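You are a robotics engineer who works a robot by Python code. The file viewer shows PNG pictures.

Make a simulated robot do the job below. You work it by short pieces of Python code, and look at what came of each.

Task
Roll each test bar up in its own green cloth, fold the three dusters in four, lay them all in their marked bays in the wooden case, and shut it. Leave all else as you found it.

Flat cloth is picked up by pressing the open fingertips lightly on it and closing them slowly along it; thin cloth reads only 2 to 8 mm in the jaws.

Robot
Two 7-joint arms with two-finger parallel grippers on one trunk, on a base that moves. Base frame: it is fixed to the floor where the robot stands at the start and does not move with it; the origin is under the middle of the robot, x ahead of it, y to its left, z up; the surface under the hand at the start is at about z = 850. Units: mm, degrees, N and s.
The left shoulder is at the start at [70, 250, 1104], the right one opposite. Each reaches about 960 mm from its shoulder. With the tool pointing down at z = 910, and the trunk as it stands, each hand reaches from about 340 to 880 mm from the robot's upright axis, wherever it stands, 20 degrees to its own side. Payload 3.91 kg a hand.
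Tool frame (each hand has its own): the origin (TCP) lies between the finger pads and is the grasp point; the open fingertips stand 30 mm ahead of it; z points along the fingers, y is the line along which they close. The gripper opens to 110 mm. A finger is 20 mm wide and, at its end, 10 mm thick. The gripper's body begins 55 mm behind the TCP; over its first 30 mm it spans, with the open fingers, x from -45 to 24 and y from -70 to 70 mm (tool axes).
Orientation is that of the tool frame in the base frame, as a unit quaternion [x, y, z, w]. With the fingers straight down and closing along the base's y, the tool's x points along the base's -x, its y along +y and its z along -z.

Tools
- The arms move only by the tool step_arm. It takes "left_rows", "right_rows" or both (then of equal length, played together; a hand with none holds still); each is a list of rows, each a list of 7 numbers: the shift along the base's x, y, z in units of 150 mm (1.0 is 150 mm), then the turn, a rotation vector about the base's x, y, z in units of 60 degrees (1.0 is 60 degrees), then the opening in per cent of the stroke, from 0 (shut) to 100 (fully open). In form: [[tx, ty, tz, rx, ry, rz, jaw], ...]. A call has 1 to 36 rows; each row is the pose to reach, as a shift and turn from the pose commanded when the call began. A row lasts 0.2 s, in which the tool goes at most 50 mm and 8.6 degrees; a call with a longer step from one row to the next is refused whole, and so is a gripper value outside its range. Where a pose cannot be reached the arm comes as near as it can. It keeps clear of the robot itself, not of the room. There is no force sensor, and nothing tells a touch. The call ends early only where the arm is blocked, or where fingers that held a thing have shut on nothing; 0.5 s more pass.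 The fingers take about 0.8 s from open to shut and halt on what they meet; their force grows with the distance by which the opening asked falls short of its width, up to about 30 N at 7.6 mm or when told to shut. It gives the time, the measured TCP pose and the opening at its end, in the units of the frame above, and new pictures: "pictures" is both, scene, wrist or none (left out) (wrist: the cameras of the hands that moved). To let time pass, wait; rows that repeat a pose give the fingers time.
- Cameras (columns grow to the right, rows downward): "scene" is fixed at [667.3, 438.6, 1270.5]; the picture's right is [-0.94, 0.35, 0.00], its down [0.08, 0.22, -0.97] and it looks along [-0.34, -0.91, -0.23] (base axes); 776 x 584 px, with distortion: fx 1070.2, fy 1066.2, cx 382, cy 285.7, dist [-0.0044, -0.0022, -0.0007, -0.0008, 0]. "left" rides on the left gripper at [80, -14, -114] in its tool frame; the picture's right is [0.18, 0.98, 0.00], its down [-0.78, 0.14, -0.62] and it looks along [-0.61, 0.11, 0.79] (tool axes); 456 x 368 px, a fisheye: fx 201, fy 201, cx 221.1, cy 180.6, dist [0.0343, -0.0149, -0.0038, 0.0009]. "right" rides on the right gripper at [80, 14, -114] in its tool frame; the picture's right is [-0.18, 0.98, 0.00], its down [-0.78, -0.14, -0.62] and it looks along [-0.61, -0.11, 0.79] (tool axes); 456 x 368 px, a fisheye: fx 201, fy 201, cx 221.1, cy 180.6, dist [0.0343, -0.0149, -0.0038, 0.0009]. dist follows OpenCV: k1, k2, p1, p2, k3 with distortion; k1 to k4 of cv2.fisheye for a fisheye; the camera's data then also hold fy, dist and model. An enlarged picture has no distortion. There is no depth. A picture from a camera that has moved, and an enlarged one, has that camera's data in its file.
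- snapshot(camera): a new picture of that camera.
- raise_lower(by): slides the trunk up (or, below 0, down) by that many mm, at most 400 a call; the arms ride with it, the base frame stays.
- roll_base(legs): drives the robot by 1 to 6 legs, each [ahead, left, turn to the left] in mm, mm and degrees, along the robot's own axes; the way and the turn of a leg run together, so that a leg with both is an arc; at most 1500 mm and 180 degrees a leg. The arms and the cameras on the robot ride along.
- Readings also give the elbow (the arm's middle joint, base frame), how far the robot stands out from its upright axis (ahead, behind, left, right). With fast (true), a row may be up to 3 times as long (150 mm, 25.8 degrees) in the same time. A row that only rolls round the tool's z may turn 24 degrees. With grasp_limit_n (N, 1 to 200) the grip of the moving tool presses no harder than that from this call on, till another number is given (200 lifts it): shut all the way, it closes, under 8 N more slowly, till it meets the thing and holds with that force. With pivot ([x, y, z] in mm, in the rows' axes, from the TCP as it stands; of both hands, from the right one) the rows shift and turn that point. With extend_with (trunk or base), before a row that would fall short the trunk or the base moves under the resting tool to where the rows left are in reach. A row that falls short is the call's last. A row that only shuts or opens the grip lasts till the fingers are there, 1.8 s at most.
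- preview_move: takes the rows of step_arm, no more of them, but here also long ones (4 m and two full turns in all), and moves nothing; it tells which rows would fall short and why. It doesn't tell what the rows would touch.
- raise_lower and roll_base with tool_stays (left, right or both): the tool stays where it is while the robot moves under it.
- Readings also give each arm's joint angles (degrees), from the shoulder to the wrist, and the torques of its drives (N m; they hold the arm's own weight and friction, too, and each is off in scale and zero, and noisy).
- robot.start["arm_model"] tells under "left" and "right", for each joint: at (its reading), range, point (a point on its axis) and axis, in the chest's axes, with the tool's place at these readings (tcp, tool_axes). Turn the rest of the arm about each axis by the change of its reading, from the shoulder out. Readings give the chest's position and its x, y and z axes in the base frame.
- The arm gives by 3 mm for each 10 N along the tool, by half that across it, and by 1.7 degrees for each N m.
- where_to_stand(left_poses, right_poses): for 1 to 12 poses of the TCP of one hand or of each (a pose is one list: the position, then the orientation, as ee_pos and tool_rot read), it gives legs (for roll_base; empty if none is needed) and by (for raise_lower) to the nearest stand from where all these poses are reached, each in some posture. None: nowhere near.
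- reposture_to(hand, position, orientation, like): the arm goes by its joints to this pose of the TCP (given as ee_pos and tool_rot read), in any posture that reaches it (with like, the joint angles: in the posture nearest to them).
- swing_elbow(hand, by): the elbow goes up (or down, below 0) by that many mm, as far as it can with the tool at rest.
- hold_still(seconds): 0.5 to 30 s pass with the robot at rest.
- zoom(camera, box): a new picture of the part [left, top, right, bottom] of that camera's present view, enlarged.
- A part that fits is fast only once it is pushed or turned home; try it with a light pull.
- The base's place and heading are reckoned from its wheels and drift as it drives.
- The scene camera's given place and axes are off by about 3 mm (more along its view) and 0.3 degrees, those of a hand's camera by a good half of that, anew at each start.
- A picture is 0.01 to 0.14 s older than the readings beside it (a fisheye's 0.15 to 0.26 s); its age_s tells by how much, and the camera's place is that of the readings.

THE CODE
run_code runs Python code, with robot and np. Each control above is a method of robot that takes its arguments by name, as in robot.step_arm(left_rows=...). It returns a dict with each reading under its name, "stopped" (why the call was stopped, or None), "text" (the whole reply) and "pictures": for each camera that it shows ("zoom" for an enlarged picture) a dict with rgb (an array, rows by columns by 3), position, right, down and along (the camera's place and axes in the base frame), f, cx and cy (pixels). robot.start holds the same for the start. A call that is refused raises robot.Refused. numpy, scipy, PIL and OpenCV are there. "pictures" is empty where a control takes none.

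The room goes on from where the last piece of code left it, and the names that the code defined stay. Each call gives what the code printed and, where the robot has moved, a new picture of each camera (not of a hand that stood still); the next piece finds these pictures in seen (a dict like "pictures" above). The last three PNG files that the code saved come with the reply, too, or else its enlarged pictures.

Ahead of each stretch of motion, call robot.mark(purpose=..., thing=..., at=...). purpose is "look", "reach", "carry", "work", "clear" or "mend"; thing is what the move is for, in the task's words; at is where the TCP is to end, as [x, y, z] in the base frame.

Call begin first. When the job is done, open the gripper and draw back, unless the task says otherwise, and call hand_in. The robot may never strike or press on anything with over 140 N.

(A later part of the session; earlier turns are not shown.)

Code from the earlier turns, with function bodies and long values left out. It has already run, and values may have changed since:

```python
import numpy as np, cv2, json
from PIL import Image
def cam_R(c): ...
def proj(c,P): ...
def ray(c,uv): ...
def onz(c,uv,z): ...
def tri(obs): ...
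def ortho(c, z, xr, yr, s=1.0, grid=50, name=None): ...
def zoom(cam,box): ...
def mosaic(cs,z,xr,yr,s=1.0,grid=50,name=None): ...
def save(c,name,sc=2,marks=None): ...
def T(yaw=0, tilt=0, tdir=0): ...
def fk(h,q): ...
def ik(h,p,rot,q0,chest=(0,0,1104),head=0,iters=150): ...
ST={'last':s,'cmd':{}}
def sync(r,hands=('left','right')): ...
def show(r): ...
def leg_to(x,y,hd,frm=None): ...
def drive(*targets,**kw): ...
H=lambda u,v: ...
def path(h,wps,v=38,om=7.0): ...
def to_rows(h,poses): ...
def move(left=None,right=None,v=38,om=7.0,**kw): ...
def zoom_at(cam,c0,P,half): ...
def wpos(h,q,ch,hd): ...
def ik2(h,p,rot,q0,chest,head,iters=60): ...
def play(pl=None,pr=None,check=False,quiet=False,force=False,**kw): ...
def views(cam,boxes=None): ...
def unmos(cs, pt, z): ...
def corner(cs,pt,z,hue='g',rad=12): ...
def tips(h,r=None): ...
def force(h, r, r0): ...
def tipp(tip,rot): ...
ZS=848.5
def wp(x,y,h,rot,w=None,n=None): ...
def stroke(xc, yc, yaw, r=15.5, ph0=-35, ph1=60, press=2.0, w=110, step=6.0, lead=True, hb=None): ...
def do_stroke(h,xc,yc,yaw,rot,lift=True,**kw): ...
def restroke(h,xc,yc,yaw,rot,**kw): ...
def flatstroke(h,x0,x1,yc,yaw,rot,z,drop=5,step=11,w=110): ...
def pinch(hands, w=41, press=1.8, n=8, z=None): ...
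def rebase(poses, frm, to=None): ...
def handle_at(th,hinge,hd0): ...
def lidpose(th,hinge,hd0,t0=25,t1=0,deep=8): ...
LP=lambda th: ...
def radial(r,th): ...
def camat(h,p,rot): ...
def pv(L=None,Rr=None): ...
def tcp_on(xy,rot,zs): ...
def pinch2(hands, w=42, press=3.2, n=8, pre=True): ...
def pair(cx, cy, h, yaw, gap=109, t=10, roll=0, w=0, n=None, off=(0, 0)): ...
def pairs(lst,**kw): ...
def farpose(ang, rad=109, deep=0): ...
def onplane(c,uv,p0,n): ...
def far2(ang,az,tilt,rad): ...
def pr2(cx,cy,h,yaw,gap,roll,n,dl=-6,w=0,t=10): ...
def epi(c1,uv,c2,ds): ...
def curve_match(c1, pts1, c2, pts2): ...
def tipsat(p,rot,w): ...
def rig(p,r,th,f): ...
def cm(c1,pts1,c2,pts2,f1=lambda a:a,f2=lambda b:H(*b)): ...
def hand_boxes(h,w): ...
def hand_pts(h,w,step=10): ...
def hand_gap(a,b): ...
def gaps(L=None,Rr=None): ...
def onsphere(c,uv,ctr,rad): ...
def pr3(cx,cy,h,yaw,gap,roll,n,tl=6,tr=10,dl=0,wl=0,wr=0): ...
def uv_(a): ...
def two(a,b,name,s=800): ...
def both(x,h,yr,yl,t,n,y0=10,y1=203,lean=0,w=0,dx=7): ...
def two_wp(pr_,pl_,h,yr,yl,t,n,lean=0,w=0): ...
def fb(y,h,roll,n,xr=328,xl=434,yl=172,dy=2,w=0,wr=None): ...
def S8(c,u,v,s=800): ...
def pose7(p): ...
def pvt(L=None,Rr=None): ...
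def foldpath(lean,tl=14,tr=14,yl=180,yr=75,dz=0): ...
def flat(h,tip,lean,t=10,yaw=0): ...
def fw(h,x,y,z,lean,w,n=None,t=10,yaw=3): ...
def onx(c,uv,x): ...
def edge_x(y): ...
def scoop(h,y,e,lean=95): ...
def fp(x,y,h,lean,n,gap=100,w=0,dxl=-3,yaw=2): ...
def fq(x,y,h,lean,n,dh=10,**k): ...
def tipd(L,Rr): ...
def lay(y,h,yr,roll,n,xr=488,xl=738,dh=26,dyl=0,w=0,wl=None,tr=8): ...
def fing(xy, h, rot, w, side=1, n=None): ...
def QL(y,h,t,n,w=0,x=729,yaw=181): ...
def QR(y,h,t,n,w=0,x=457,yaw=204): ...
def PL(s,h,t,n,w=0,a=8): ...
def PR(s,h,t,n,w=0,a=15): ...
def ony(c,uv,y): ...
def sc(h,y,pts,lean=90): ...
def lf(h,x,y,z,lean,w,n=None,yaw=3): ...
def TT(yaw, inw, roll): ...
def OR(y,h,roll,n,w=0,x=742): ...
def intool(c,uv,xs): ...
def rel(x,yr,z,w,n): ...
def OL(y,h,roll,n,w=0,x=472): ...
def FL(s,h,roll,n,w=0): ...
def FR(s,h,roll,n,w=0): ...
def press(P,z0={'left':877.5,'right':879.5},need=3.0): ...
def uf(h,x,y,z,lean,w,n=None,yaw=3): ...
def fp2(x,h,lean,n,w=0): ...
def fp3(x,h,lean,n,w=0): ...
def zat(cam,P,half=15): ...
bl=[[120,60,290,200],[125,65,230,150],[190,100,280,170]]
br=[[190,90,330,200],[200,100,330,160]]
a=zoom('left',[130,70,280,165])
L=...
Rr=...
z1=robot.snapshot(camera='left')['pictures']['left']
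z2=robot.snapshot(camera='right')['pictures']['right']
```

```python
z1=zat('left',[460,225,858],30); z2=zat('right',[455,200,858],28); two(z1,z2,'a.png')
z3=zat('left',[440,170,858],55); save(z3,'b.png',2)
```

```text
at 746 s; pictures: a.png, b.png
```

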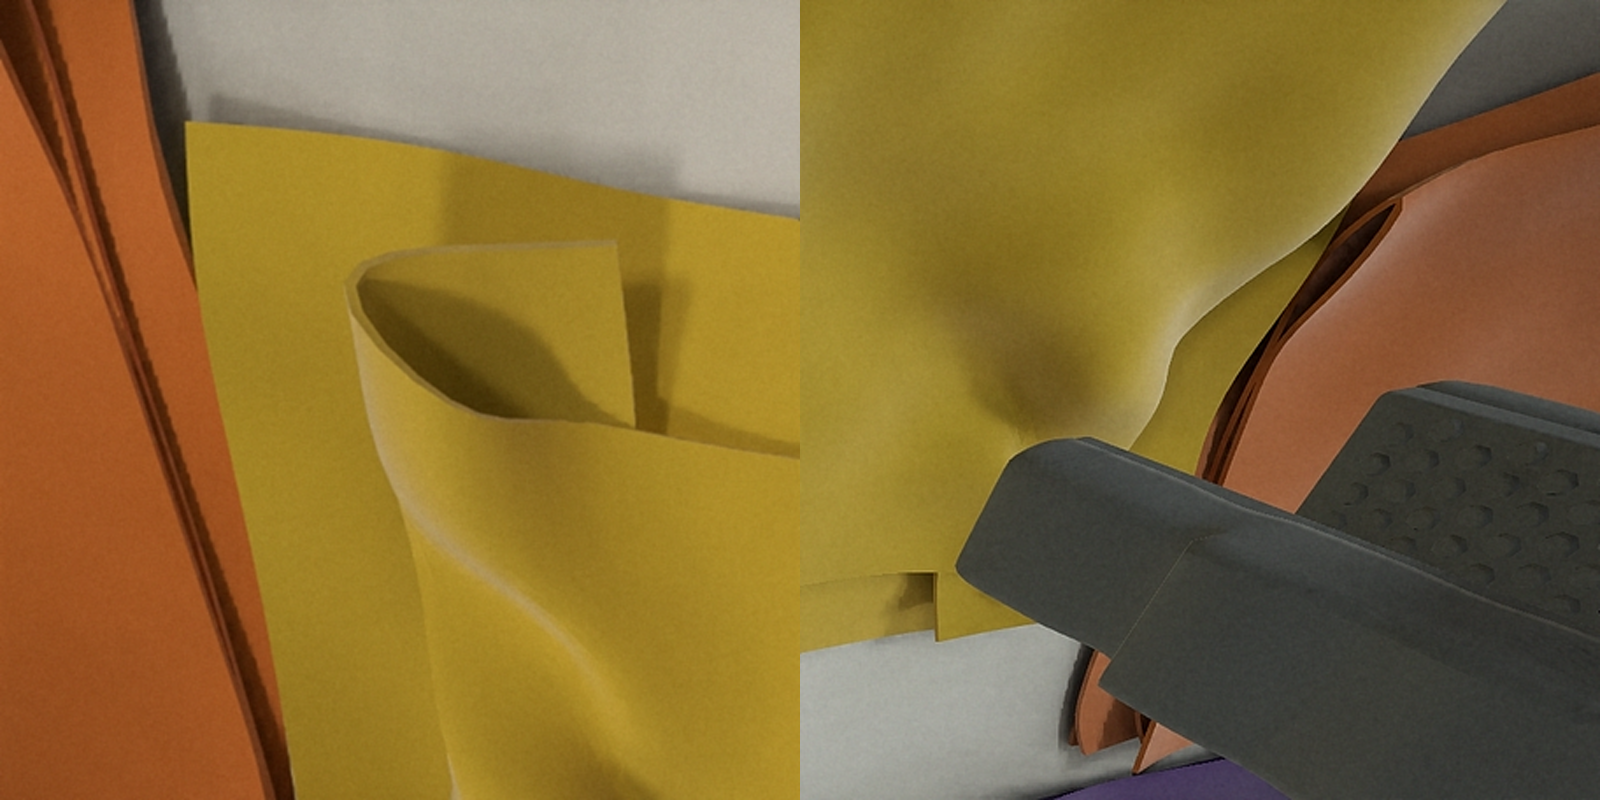

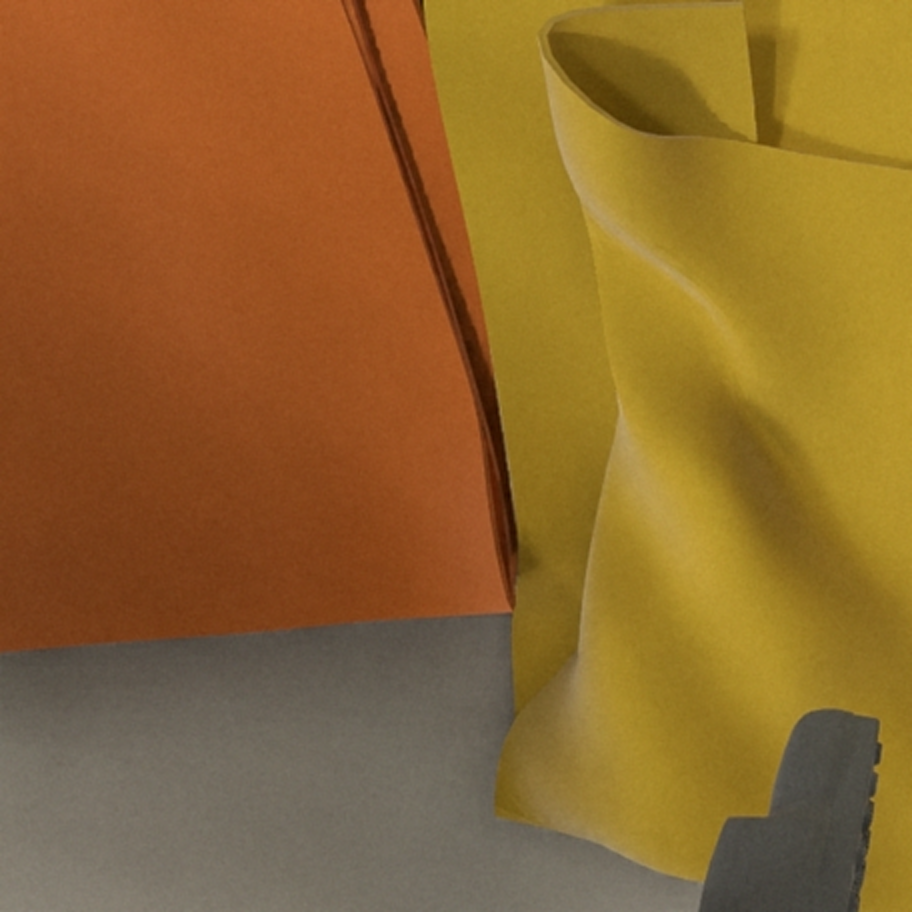

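```python
print('corner',tri([(z1,S8(z1,615,241)),(z2,S8(z2,139,642))]))
for n,uv in [('corner',(615,241)),('cross',(637,428)),('bend',(350,285)),('upper',(500,420)),('upper2',(790,455)),('botcorner',(187,122)),('botedge',(680,200))]:
    print(n,[onz(z1,S8(z1,*uv),ZS+h)[0,:2].round(1).tolist() for h in (2,8,14,20)])
print(z1['position'],z2['position'])
cl=robot.snapshot(camera='left')['pictures']['left']; cr=robot.snapshot(camera='right')['pictures']['right']
a=zat('left',[716,205,852],22); b=zat('right',[716,205,852],22); two(a,b,'a.png')
```

```text
corner (array([478.7, 243.4, 860. ]), array([2.6, 2.6]))
corner [[479.1, 245.2], [480.1, 245.1], [481.1, 245.0], [482.1, 244.9]]
cross [[480.0, 228.9], [481.0, 229.2], [482.0, 229.6], [483.0, 229.9]]
bend [[450.1, 240.5], [451.9, 240.5], [453.7, 240.5], [455.5, 240.5]]
upper [[464.6, 229.1], [466.0, 229.4], [467.5, 229.7], [468.9, 230.0]]
upper2 [[497.2, 227.0], [497.7, 227.4], [498.3, 227.8], [498.8, 228.2]]
botcorner [[435.8, 253.1], [438.0, 252.8], [440.2, 252.5], [442.4, 252.2]]
botedge [[486.3, 248.9], [487.1, 248.7], [487.9, 248.4], [488.7, 248.2]]
[ 516.8  241.2 1072.6] [ 674.4   47.5 1071.4]
at 746 s; pictures: a.png
```

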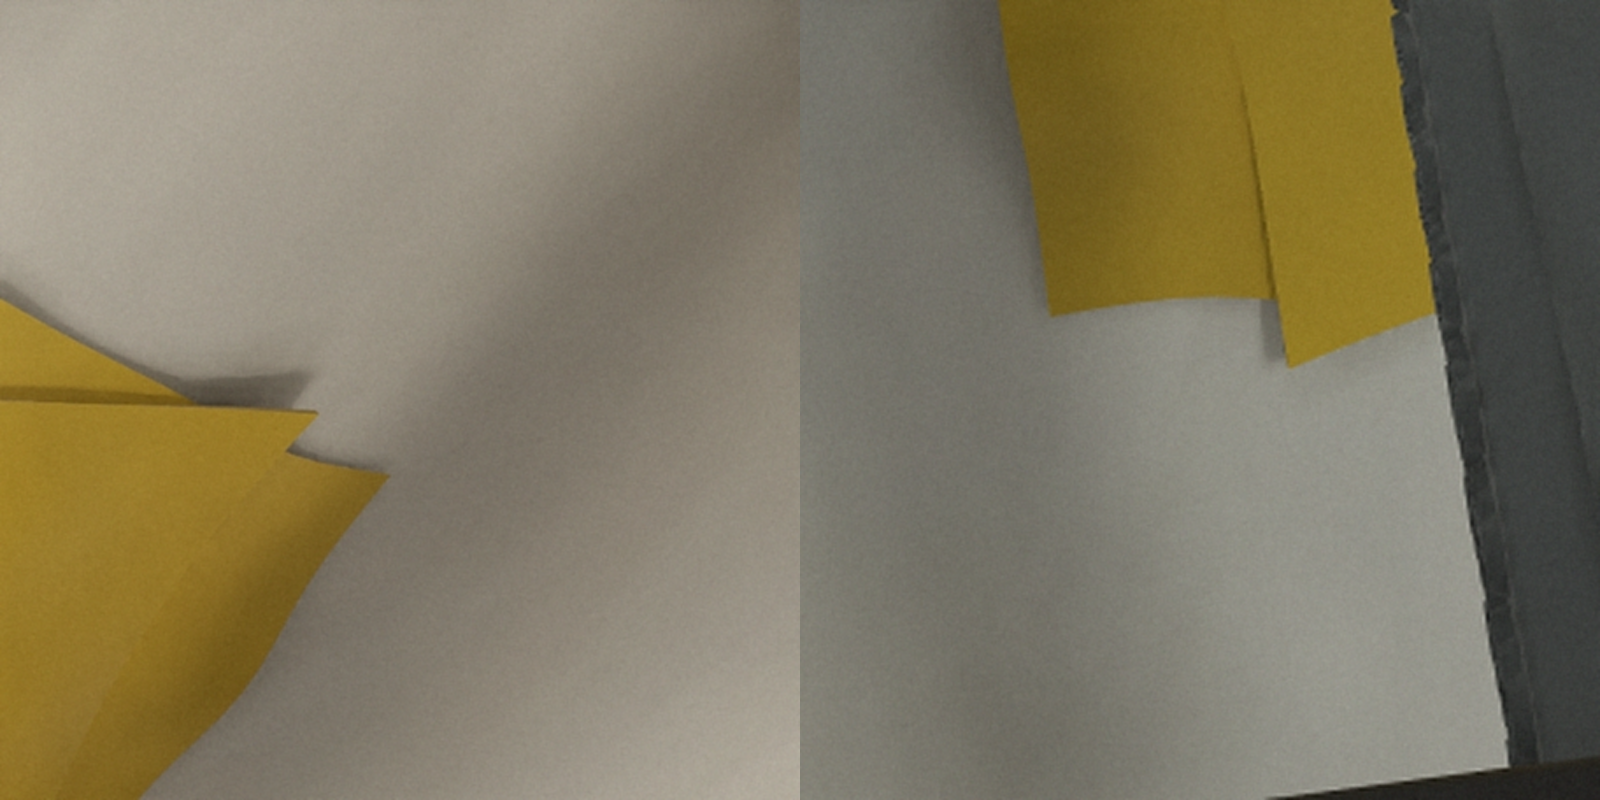

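```python
rL=T(182,4,272); P=(473,229.5)
L=[wp(492,215,60,T(215,2,272),22,6),fing(P,24,rL,20,1,5)]
Rr=[wp(712,126,84,T(82,0,0),36,3)]
print(pvt(L,Rr),gaps(L,Rr))
robot.mark(purpose='mend',thing='yellow duster, tucked corner',at=fing(P,5,rL,0,1)[0].tolist())
if pvt(L,Rr)=='OK' and min(gaps(L,Rr))>20: r=move(left=L,right=Rr)
z1=zoom('left',[185,110,265,190]); z2=zat('right',[470,235,862],22); two(z1,z2,'a.png')
mosaic([z1],ZS+10,(430,520),(200,280),8,10,'b.png'); print(tips('left').round(1))
```

```text
OK [45, 53, 61, 67, 75, 83, 92, 103, 116, 118, 115, 113]
t 749.6 stopped None base [27.1, 168.6, 1.8] chest z 1265.6
  left [472.8, 241.7, 901.7] err [ 0.2  0.1 -0. ] rot err 0.2 w 17.9 q [90, 25, -118, 115, 77, -60, -87] elb [452, 587, 1257]
  right [712.4, 126.5, 962.4] err [ 0.4  0.5 -0.1] rot err 0.2 w 34.8 q [76, 18, -84, 72, 77, -87, -26] elb [486, -170, 1176]
[[483.3 231.  872.4]
 [483.6 221.1 873.1]
 [482.6 248.9 871.2]
 [482.3 258.8 870.5]
 [463.3 230.3 872.4]
 [463.6 220.4 873.1]
 [462.7 248.2 871.1]
 [462.3 258.2 870.4]]
at 750 s; pictures: scene, right, left, a.png, b.png
```

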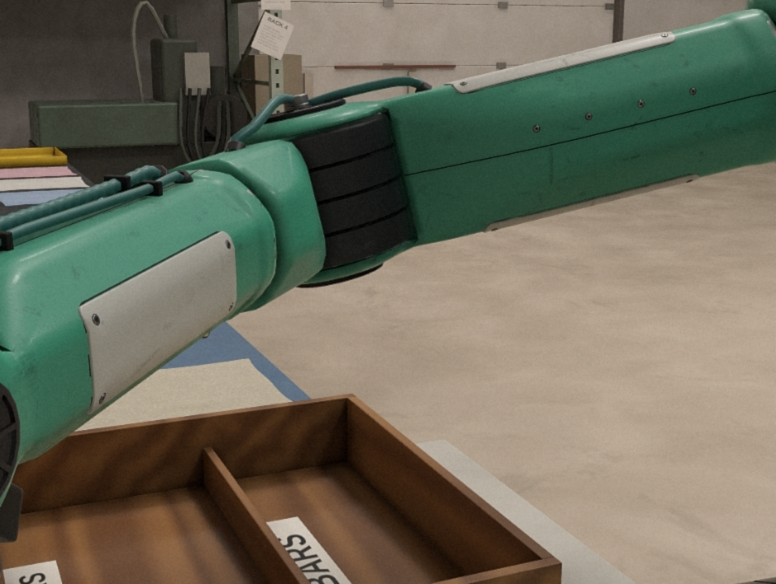

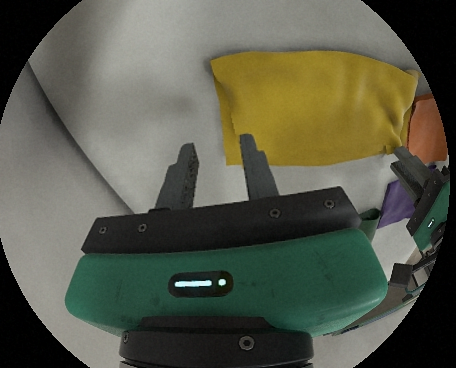

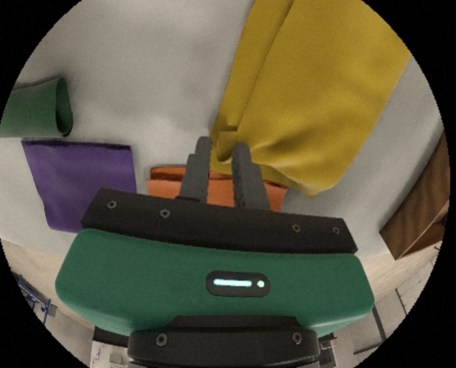

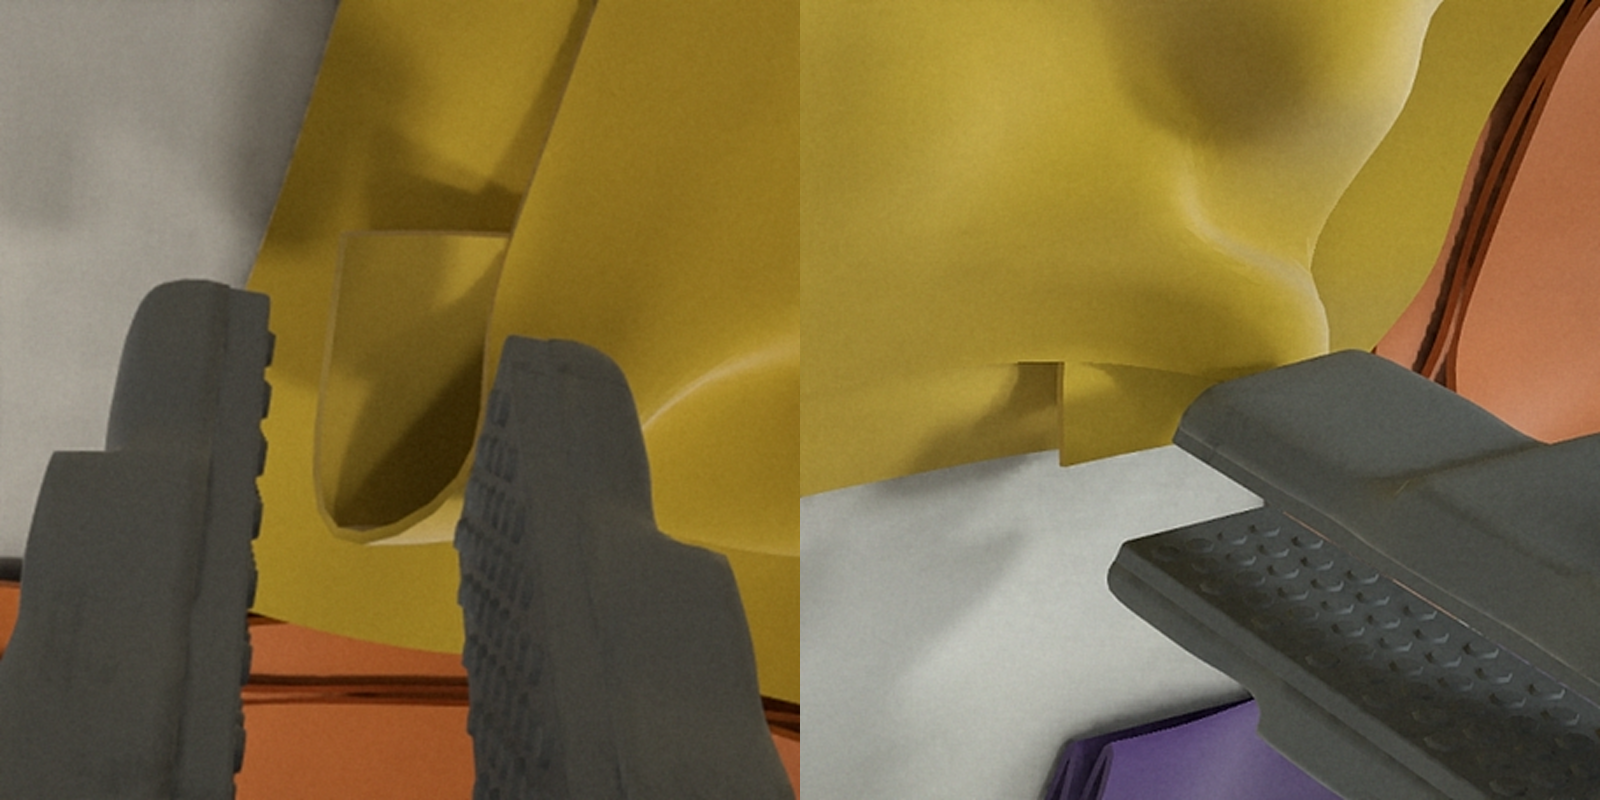

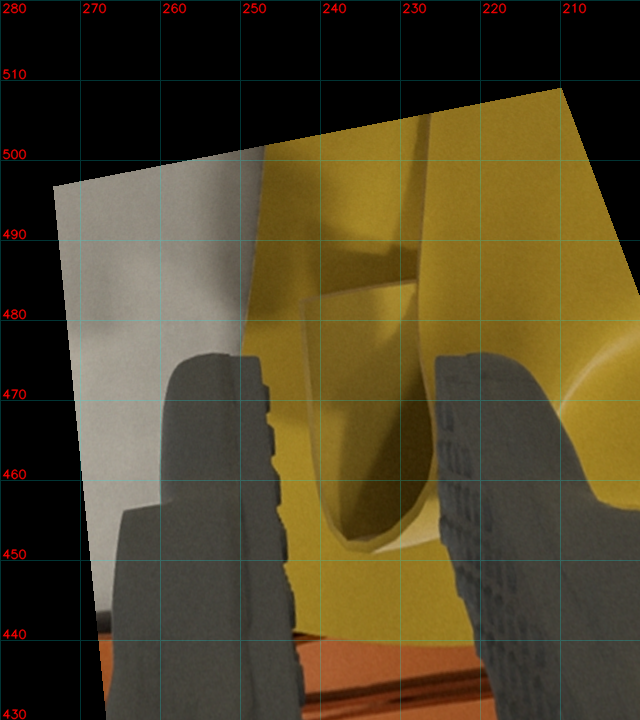

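```python
P=(474,228.2)
r0=move(left=[fing(P,13,rL,20,1,2)],quiet=True)
r=move(left=[fing(P,5.5,rL,20,1,2)],quiet=True); print(force('left',r,r0), tips('left').round(1)[[0,2]])
z1=zoom('left',[185,110,265,190]); z2=zat('right',[470,235,858],22); two(z1,z2,'a.png')
```

```text
[0.1 0.1 0.2] [[484.4 229.7 852.9]
 [483.8 247.5 851.7]]
at 751 s; pictures: scene, left, a.png
```

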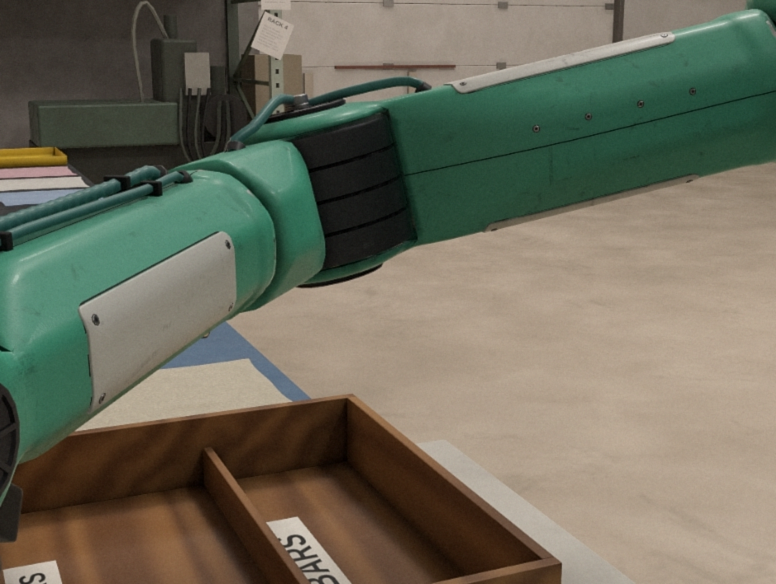

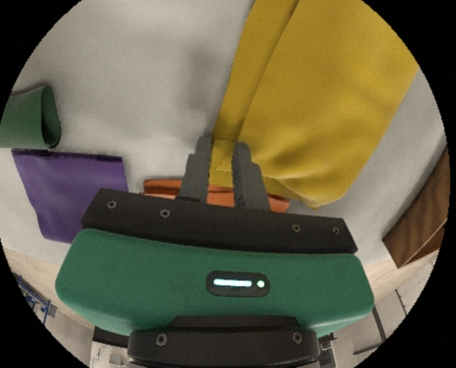

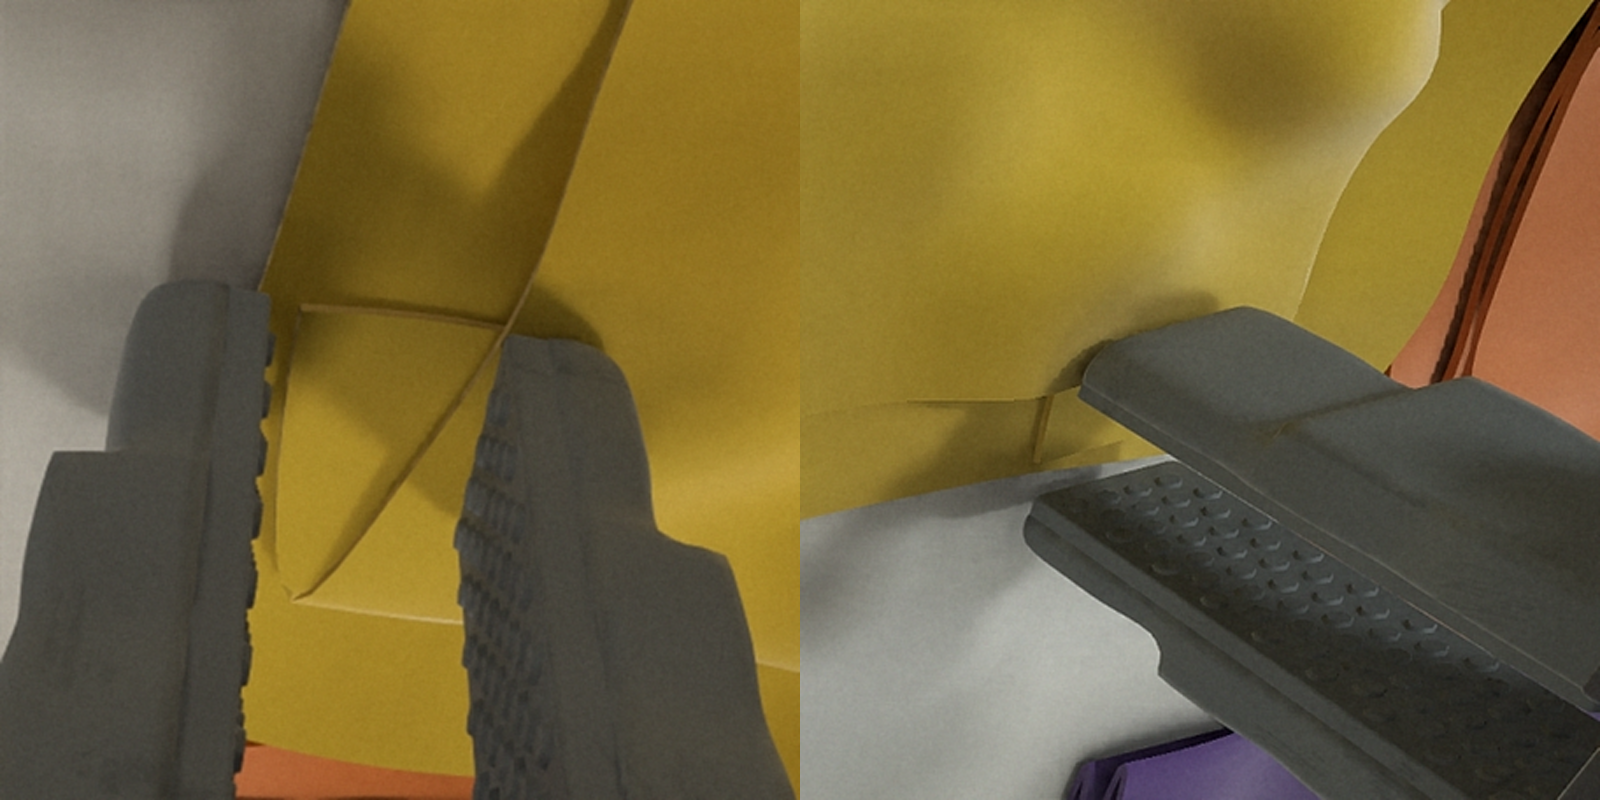

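```python
print([onz(z1,S8(z1,*uv),853)[0,:2].round(1).tolist() for uv in [(300,306),(505,330),(400,470),(297,598),(510,336),(268,293)]])
rL=T(160,4,250); P=(478.3,230.8)
L=[fing((476,229.5),11,T(171,4,261),21,1,2),fing(P,8,rL,21,1,2)]
print(pvt(L))
r0=move(left=L,quiet=True)
for hh in (4.2,3.0,1.9):
    r=move(left=[fing(P,hh,rL,21,1,1)],quiet=True); F=force('left',r,r0); e=r['left_ee_pos'][2]-ST['cmd']['left'][0][2]
    print(hh,r['left_ee_pos'],round(e,1),F, r0['left_ee_pos'])
    if F[2]>3.5: break
print(tips('left').round(1)[[0,2]])
z1=zoom('left',[185,110,265,190]); z2=zat('right',[470,235,858],22); two(z1,z2,'a.png')
```

```text
[[482.8, 245.3], [483.7, 228.1], [469.0, 233.7], [454.1, 239.9], [483.2, 227.6], [483.4, 248.1]]
OK
4.2 [483.0, 242.7, 881.1] -0.8 [-0.8  0.8  0.3] [483.2, 242.3, 885.1]
3.0 [483.2, 242.7, 880.3] -0.4 [-0.9 -0.4  1.3] [483.2, 242.3, 885.1]
1.9 [482.6, 242.3, 879.8] 0.2 [-0.7  0.1  0.4] [483.2, 242.3, 885.1]
[[488.1 228.5 850.5]
 [494.2 245.2 849.2]]
at 754 s; pictures: scene, left, a.png
```

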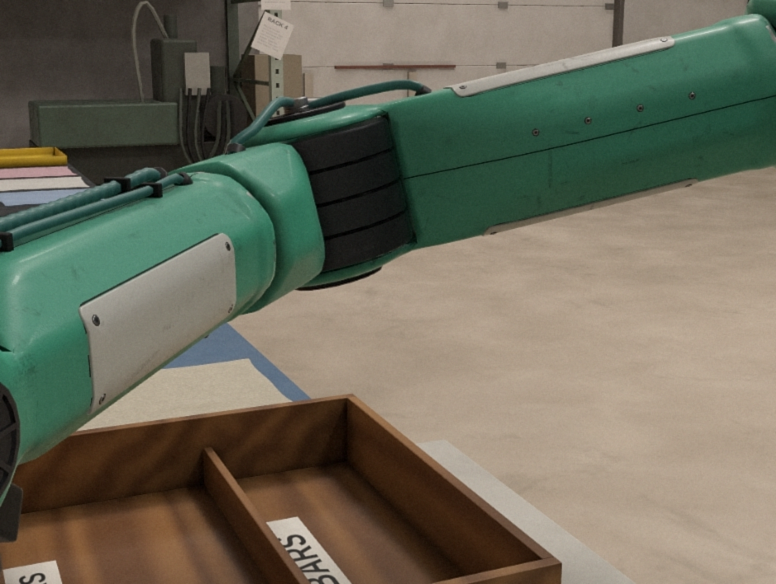

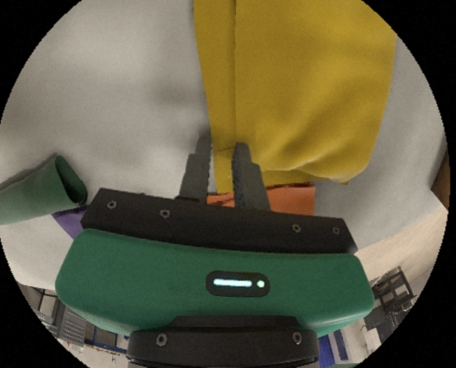

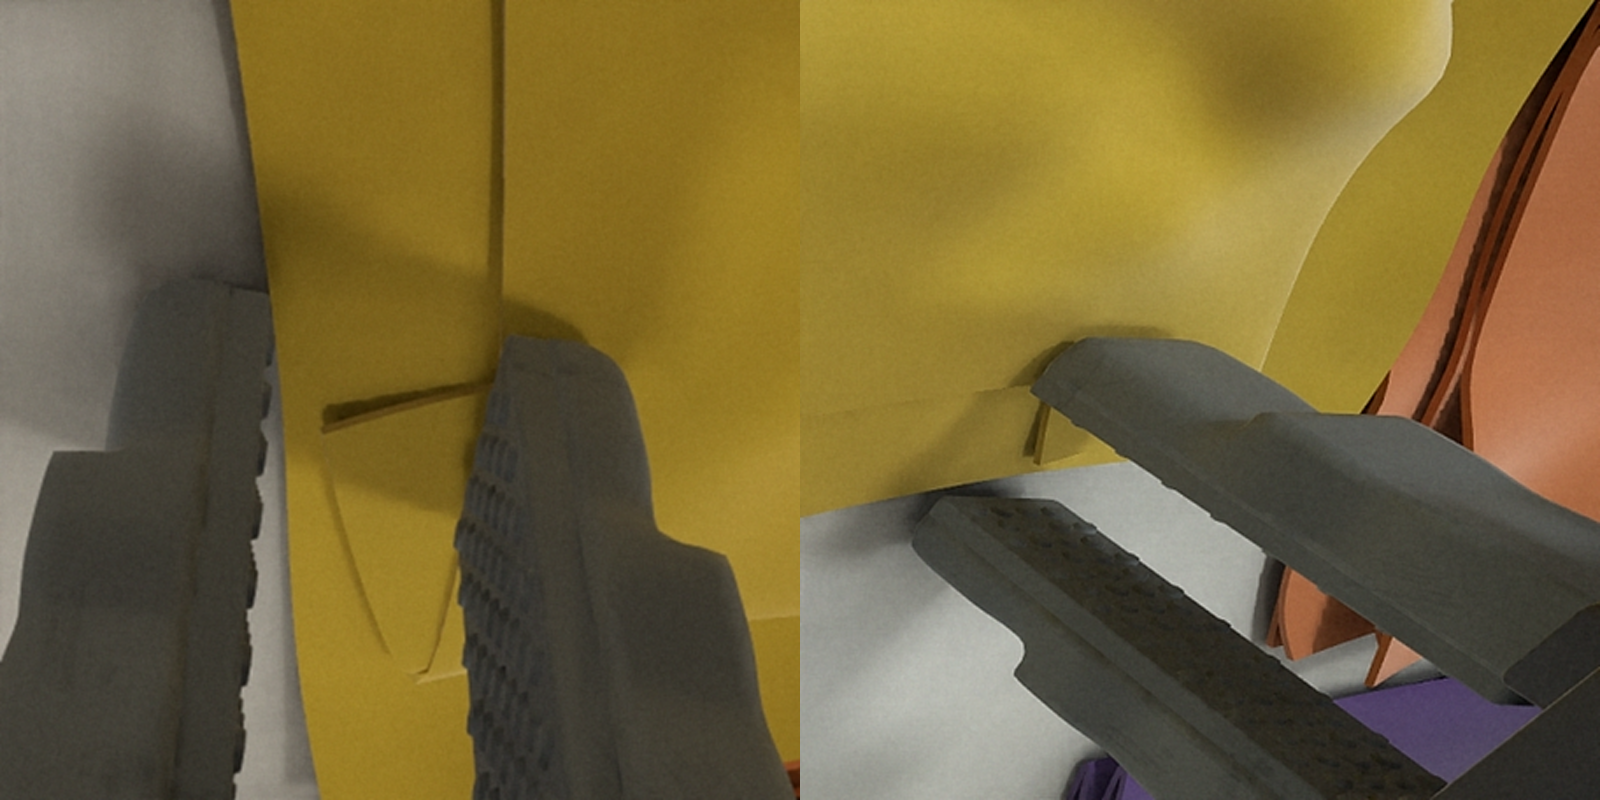

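```python
ra=T(160,7,70); rb=T(160,0,0)
L=[fing(P,2.8,ra,21,1,2),fing(P,2.8,ra,17.5,1,1),fing(P,1.4,rb,17.5,1,2)]
r=move(left=L,quiet=True); print(tips('left').round(1)[[0,2]], r['left_width'], force('left',r,r0))
z1=zoom('left',[185,110,265,190]); z2=zat('right',[475,238,855],14); two(z1,z2,'a.png')
```

```text
[[488.8 228.7 849.6]
 [493.9 242.6 849.6]] 14.8 [ 0.  -1.5  1.8]
at 756 s; pictures: scene, left, a.png
```

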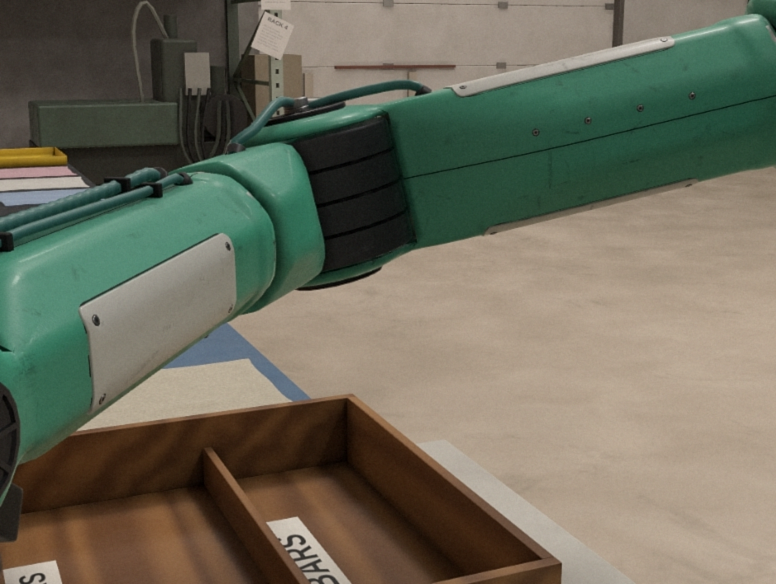

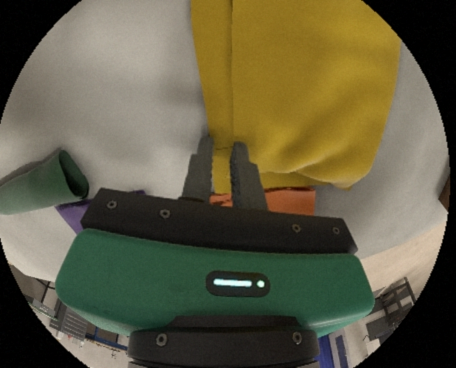

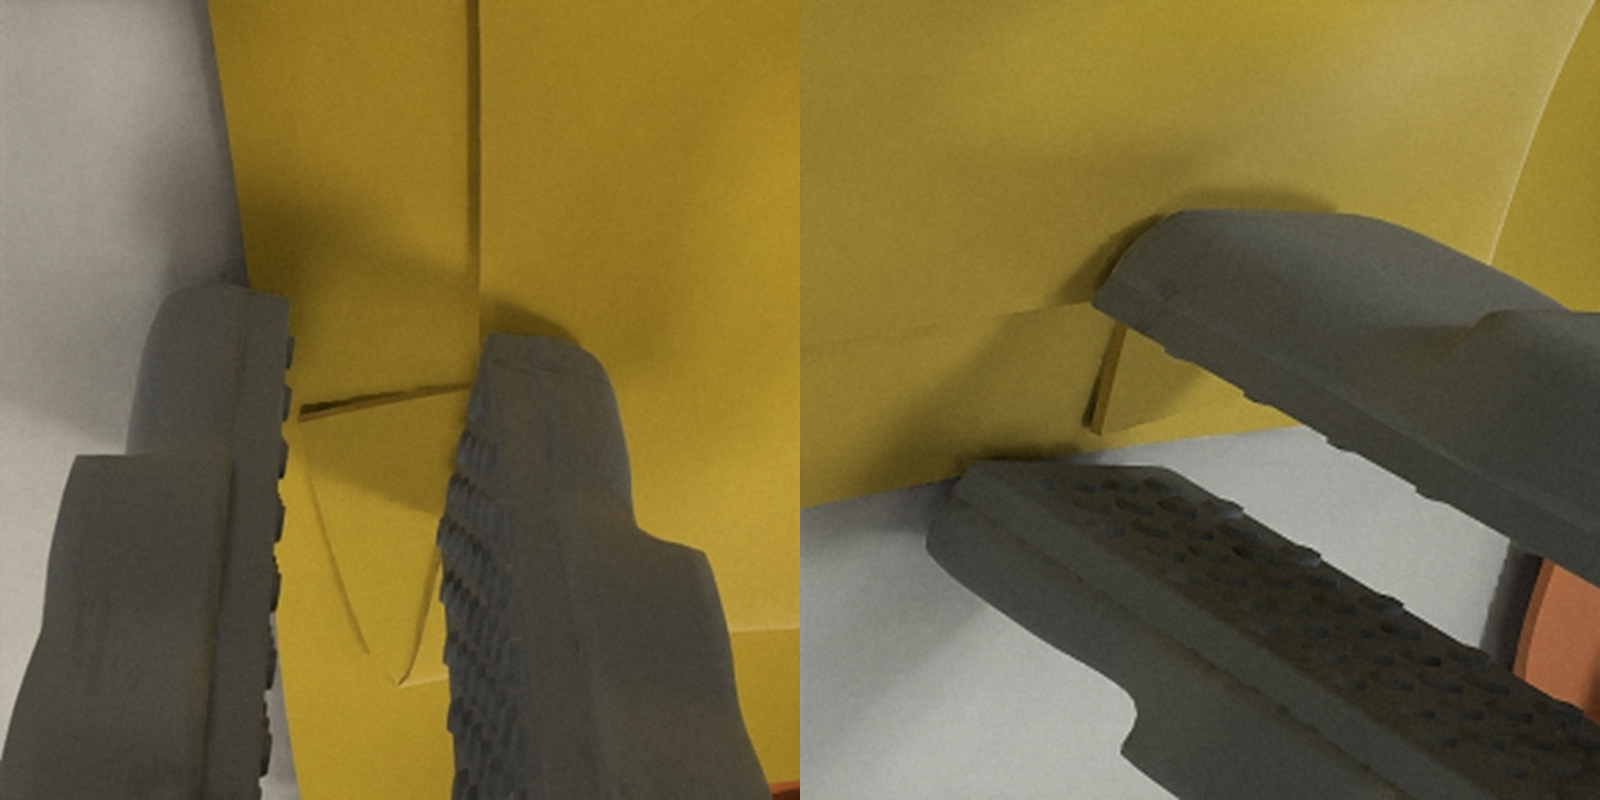

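```python
rb=T(160,4,250)
L=[fing(P,0.6,rb,17.5,1,1),fing(P,0.6,rb,12,1,2),fing(P,0.5,rb,0,1,4)]
r=move(left=L,quiet=True); print(tips('left').round(1)[[0,2]], r['left_width'], force('left',r,r0))
z1=zoom('left',[185,110,265,190]); z2=zat('right',[475,238,855],14); two(z1,z2,'a.png')
```

```text
[[488.  227.4 849.2]
 [488.  227.4 849.2]] 0.0 [-0.9  1.8  5.2]
at 759 s; pictures: scene, left, a.png
```

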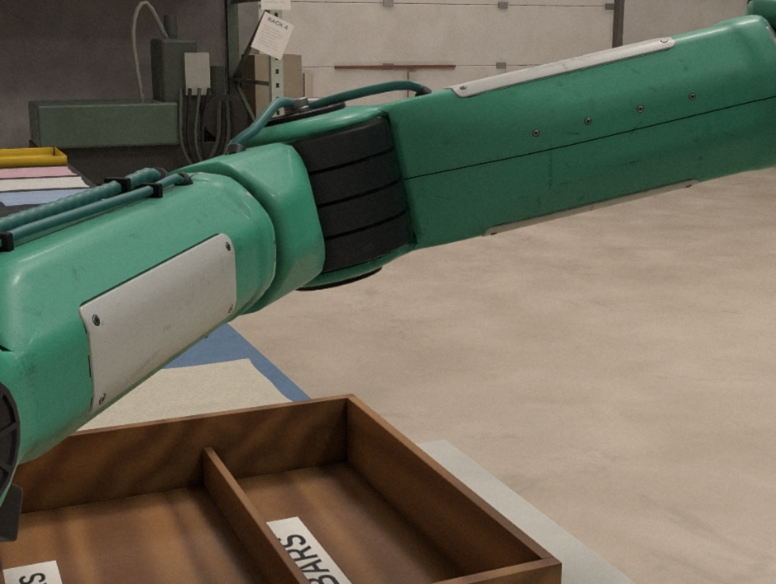

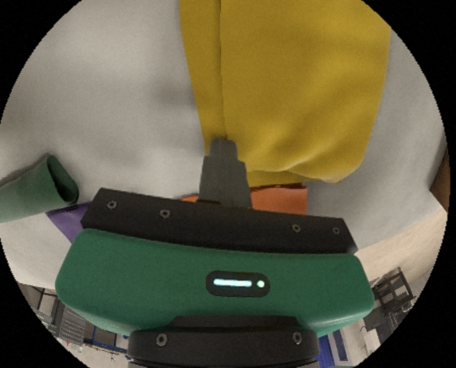

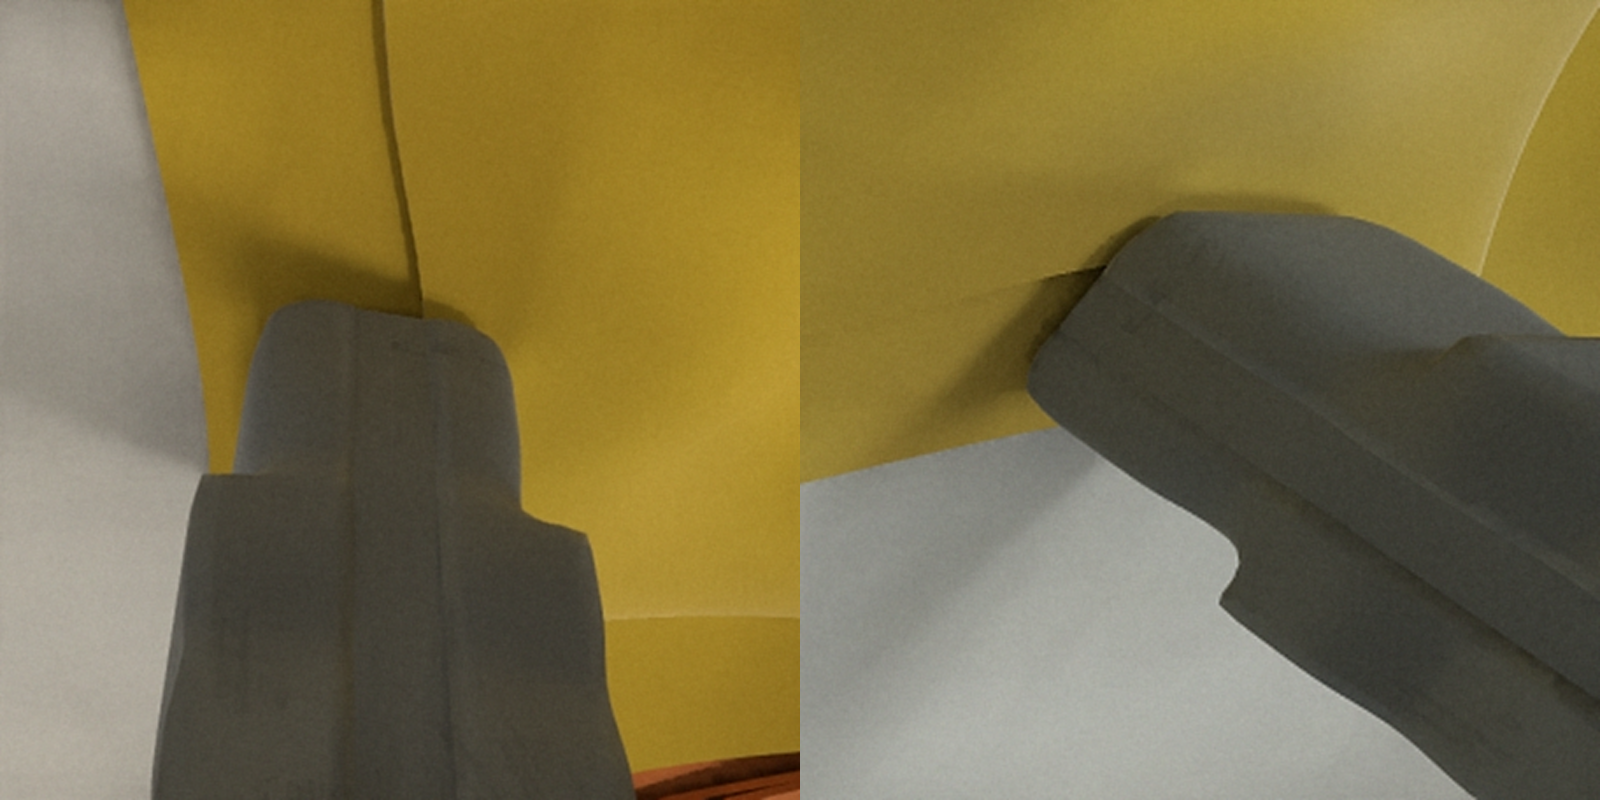

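```python
L=[fing(P,8,rb,0,1,1),fing(P,10,rb,21,1,2)]
r=move(left=L,quiet=True); print(tips('left').round(1)[[0,2]], r['left_width'])
z1=zoom('left',[185,110,265,190]); z2=zat('right',[475,238,855],14); two(z1,z2,'a.png')
```

```text
[[487.8 227.9 857.2]
 [494.4 246.1 855.8]] 19.4
at 760 s; pictures: scene, left, a.png
```

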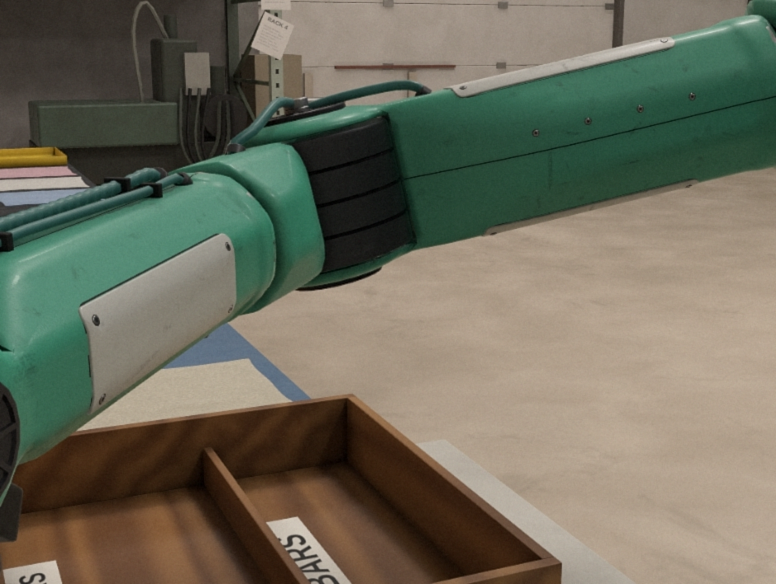

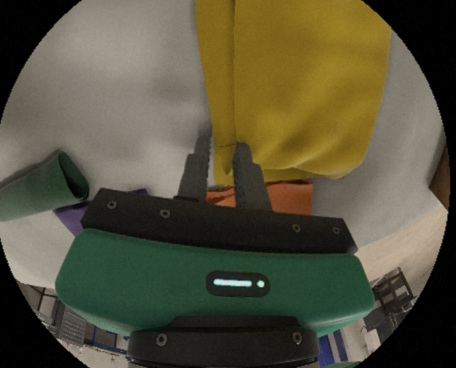

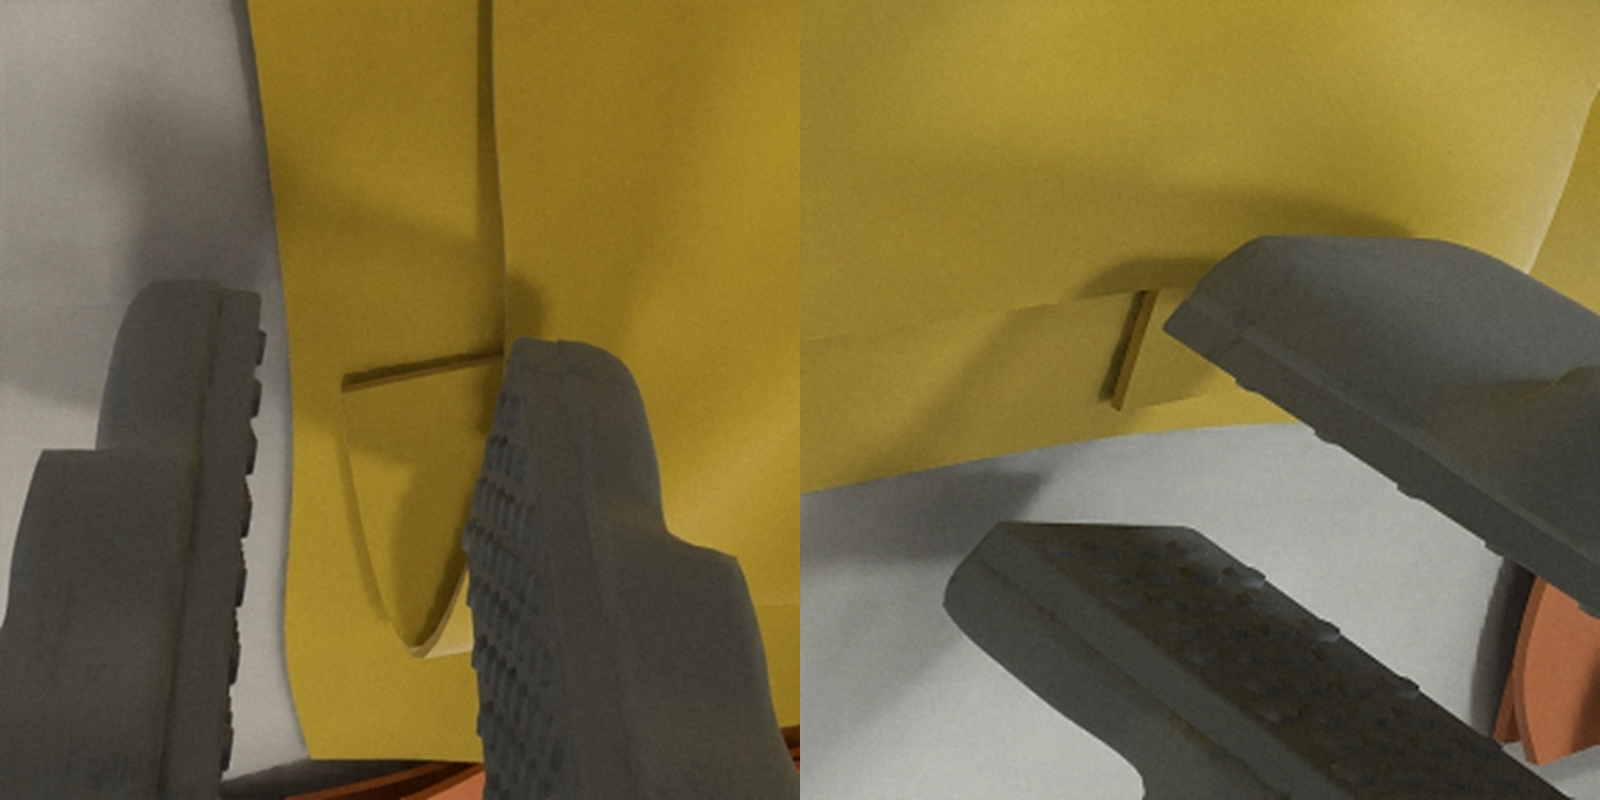

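```python
print([onz(z1,S8(z1,*uv),853)[0,:2].round(1).tolist() for uv in [(492,10),(503,300),(250,10),(288,300)]])
rL=T(172,2,262); P=(500,208)
robot.mark(purpose='mend',thing='yellow duster, upper edge beside the tuck',at=fing(P,2,rL,0,1)[0].tolist())
L=[fing((490,220),16,T(166,3,256),24,1,2),fing(P,9,rL,27,1,2),fing(P,1.6,rL,27,1,2)]
r=move(left=L,quiet=True); print(tips('left').round(1)[[0,2]], r['left_width'],force('left',r,r0))
z1=zoom('left',[185,110,265,190]); z2=zat('right',[495,225,855],16); two(z1,z2,'a.png')
```

```text
[[511.8, 224.4], [487.4, 226.4], [515.3, 242.6], [491.0, 244.3]]
[[509.5 208.4 849. ]
 [512.7 230.6 848.2]] 22.4 [-0.9  0.6  0.6]
at 762 s; pictures: scene, left, a.png
```

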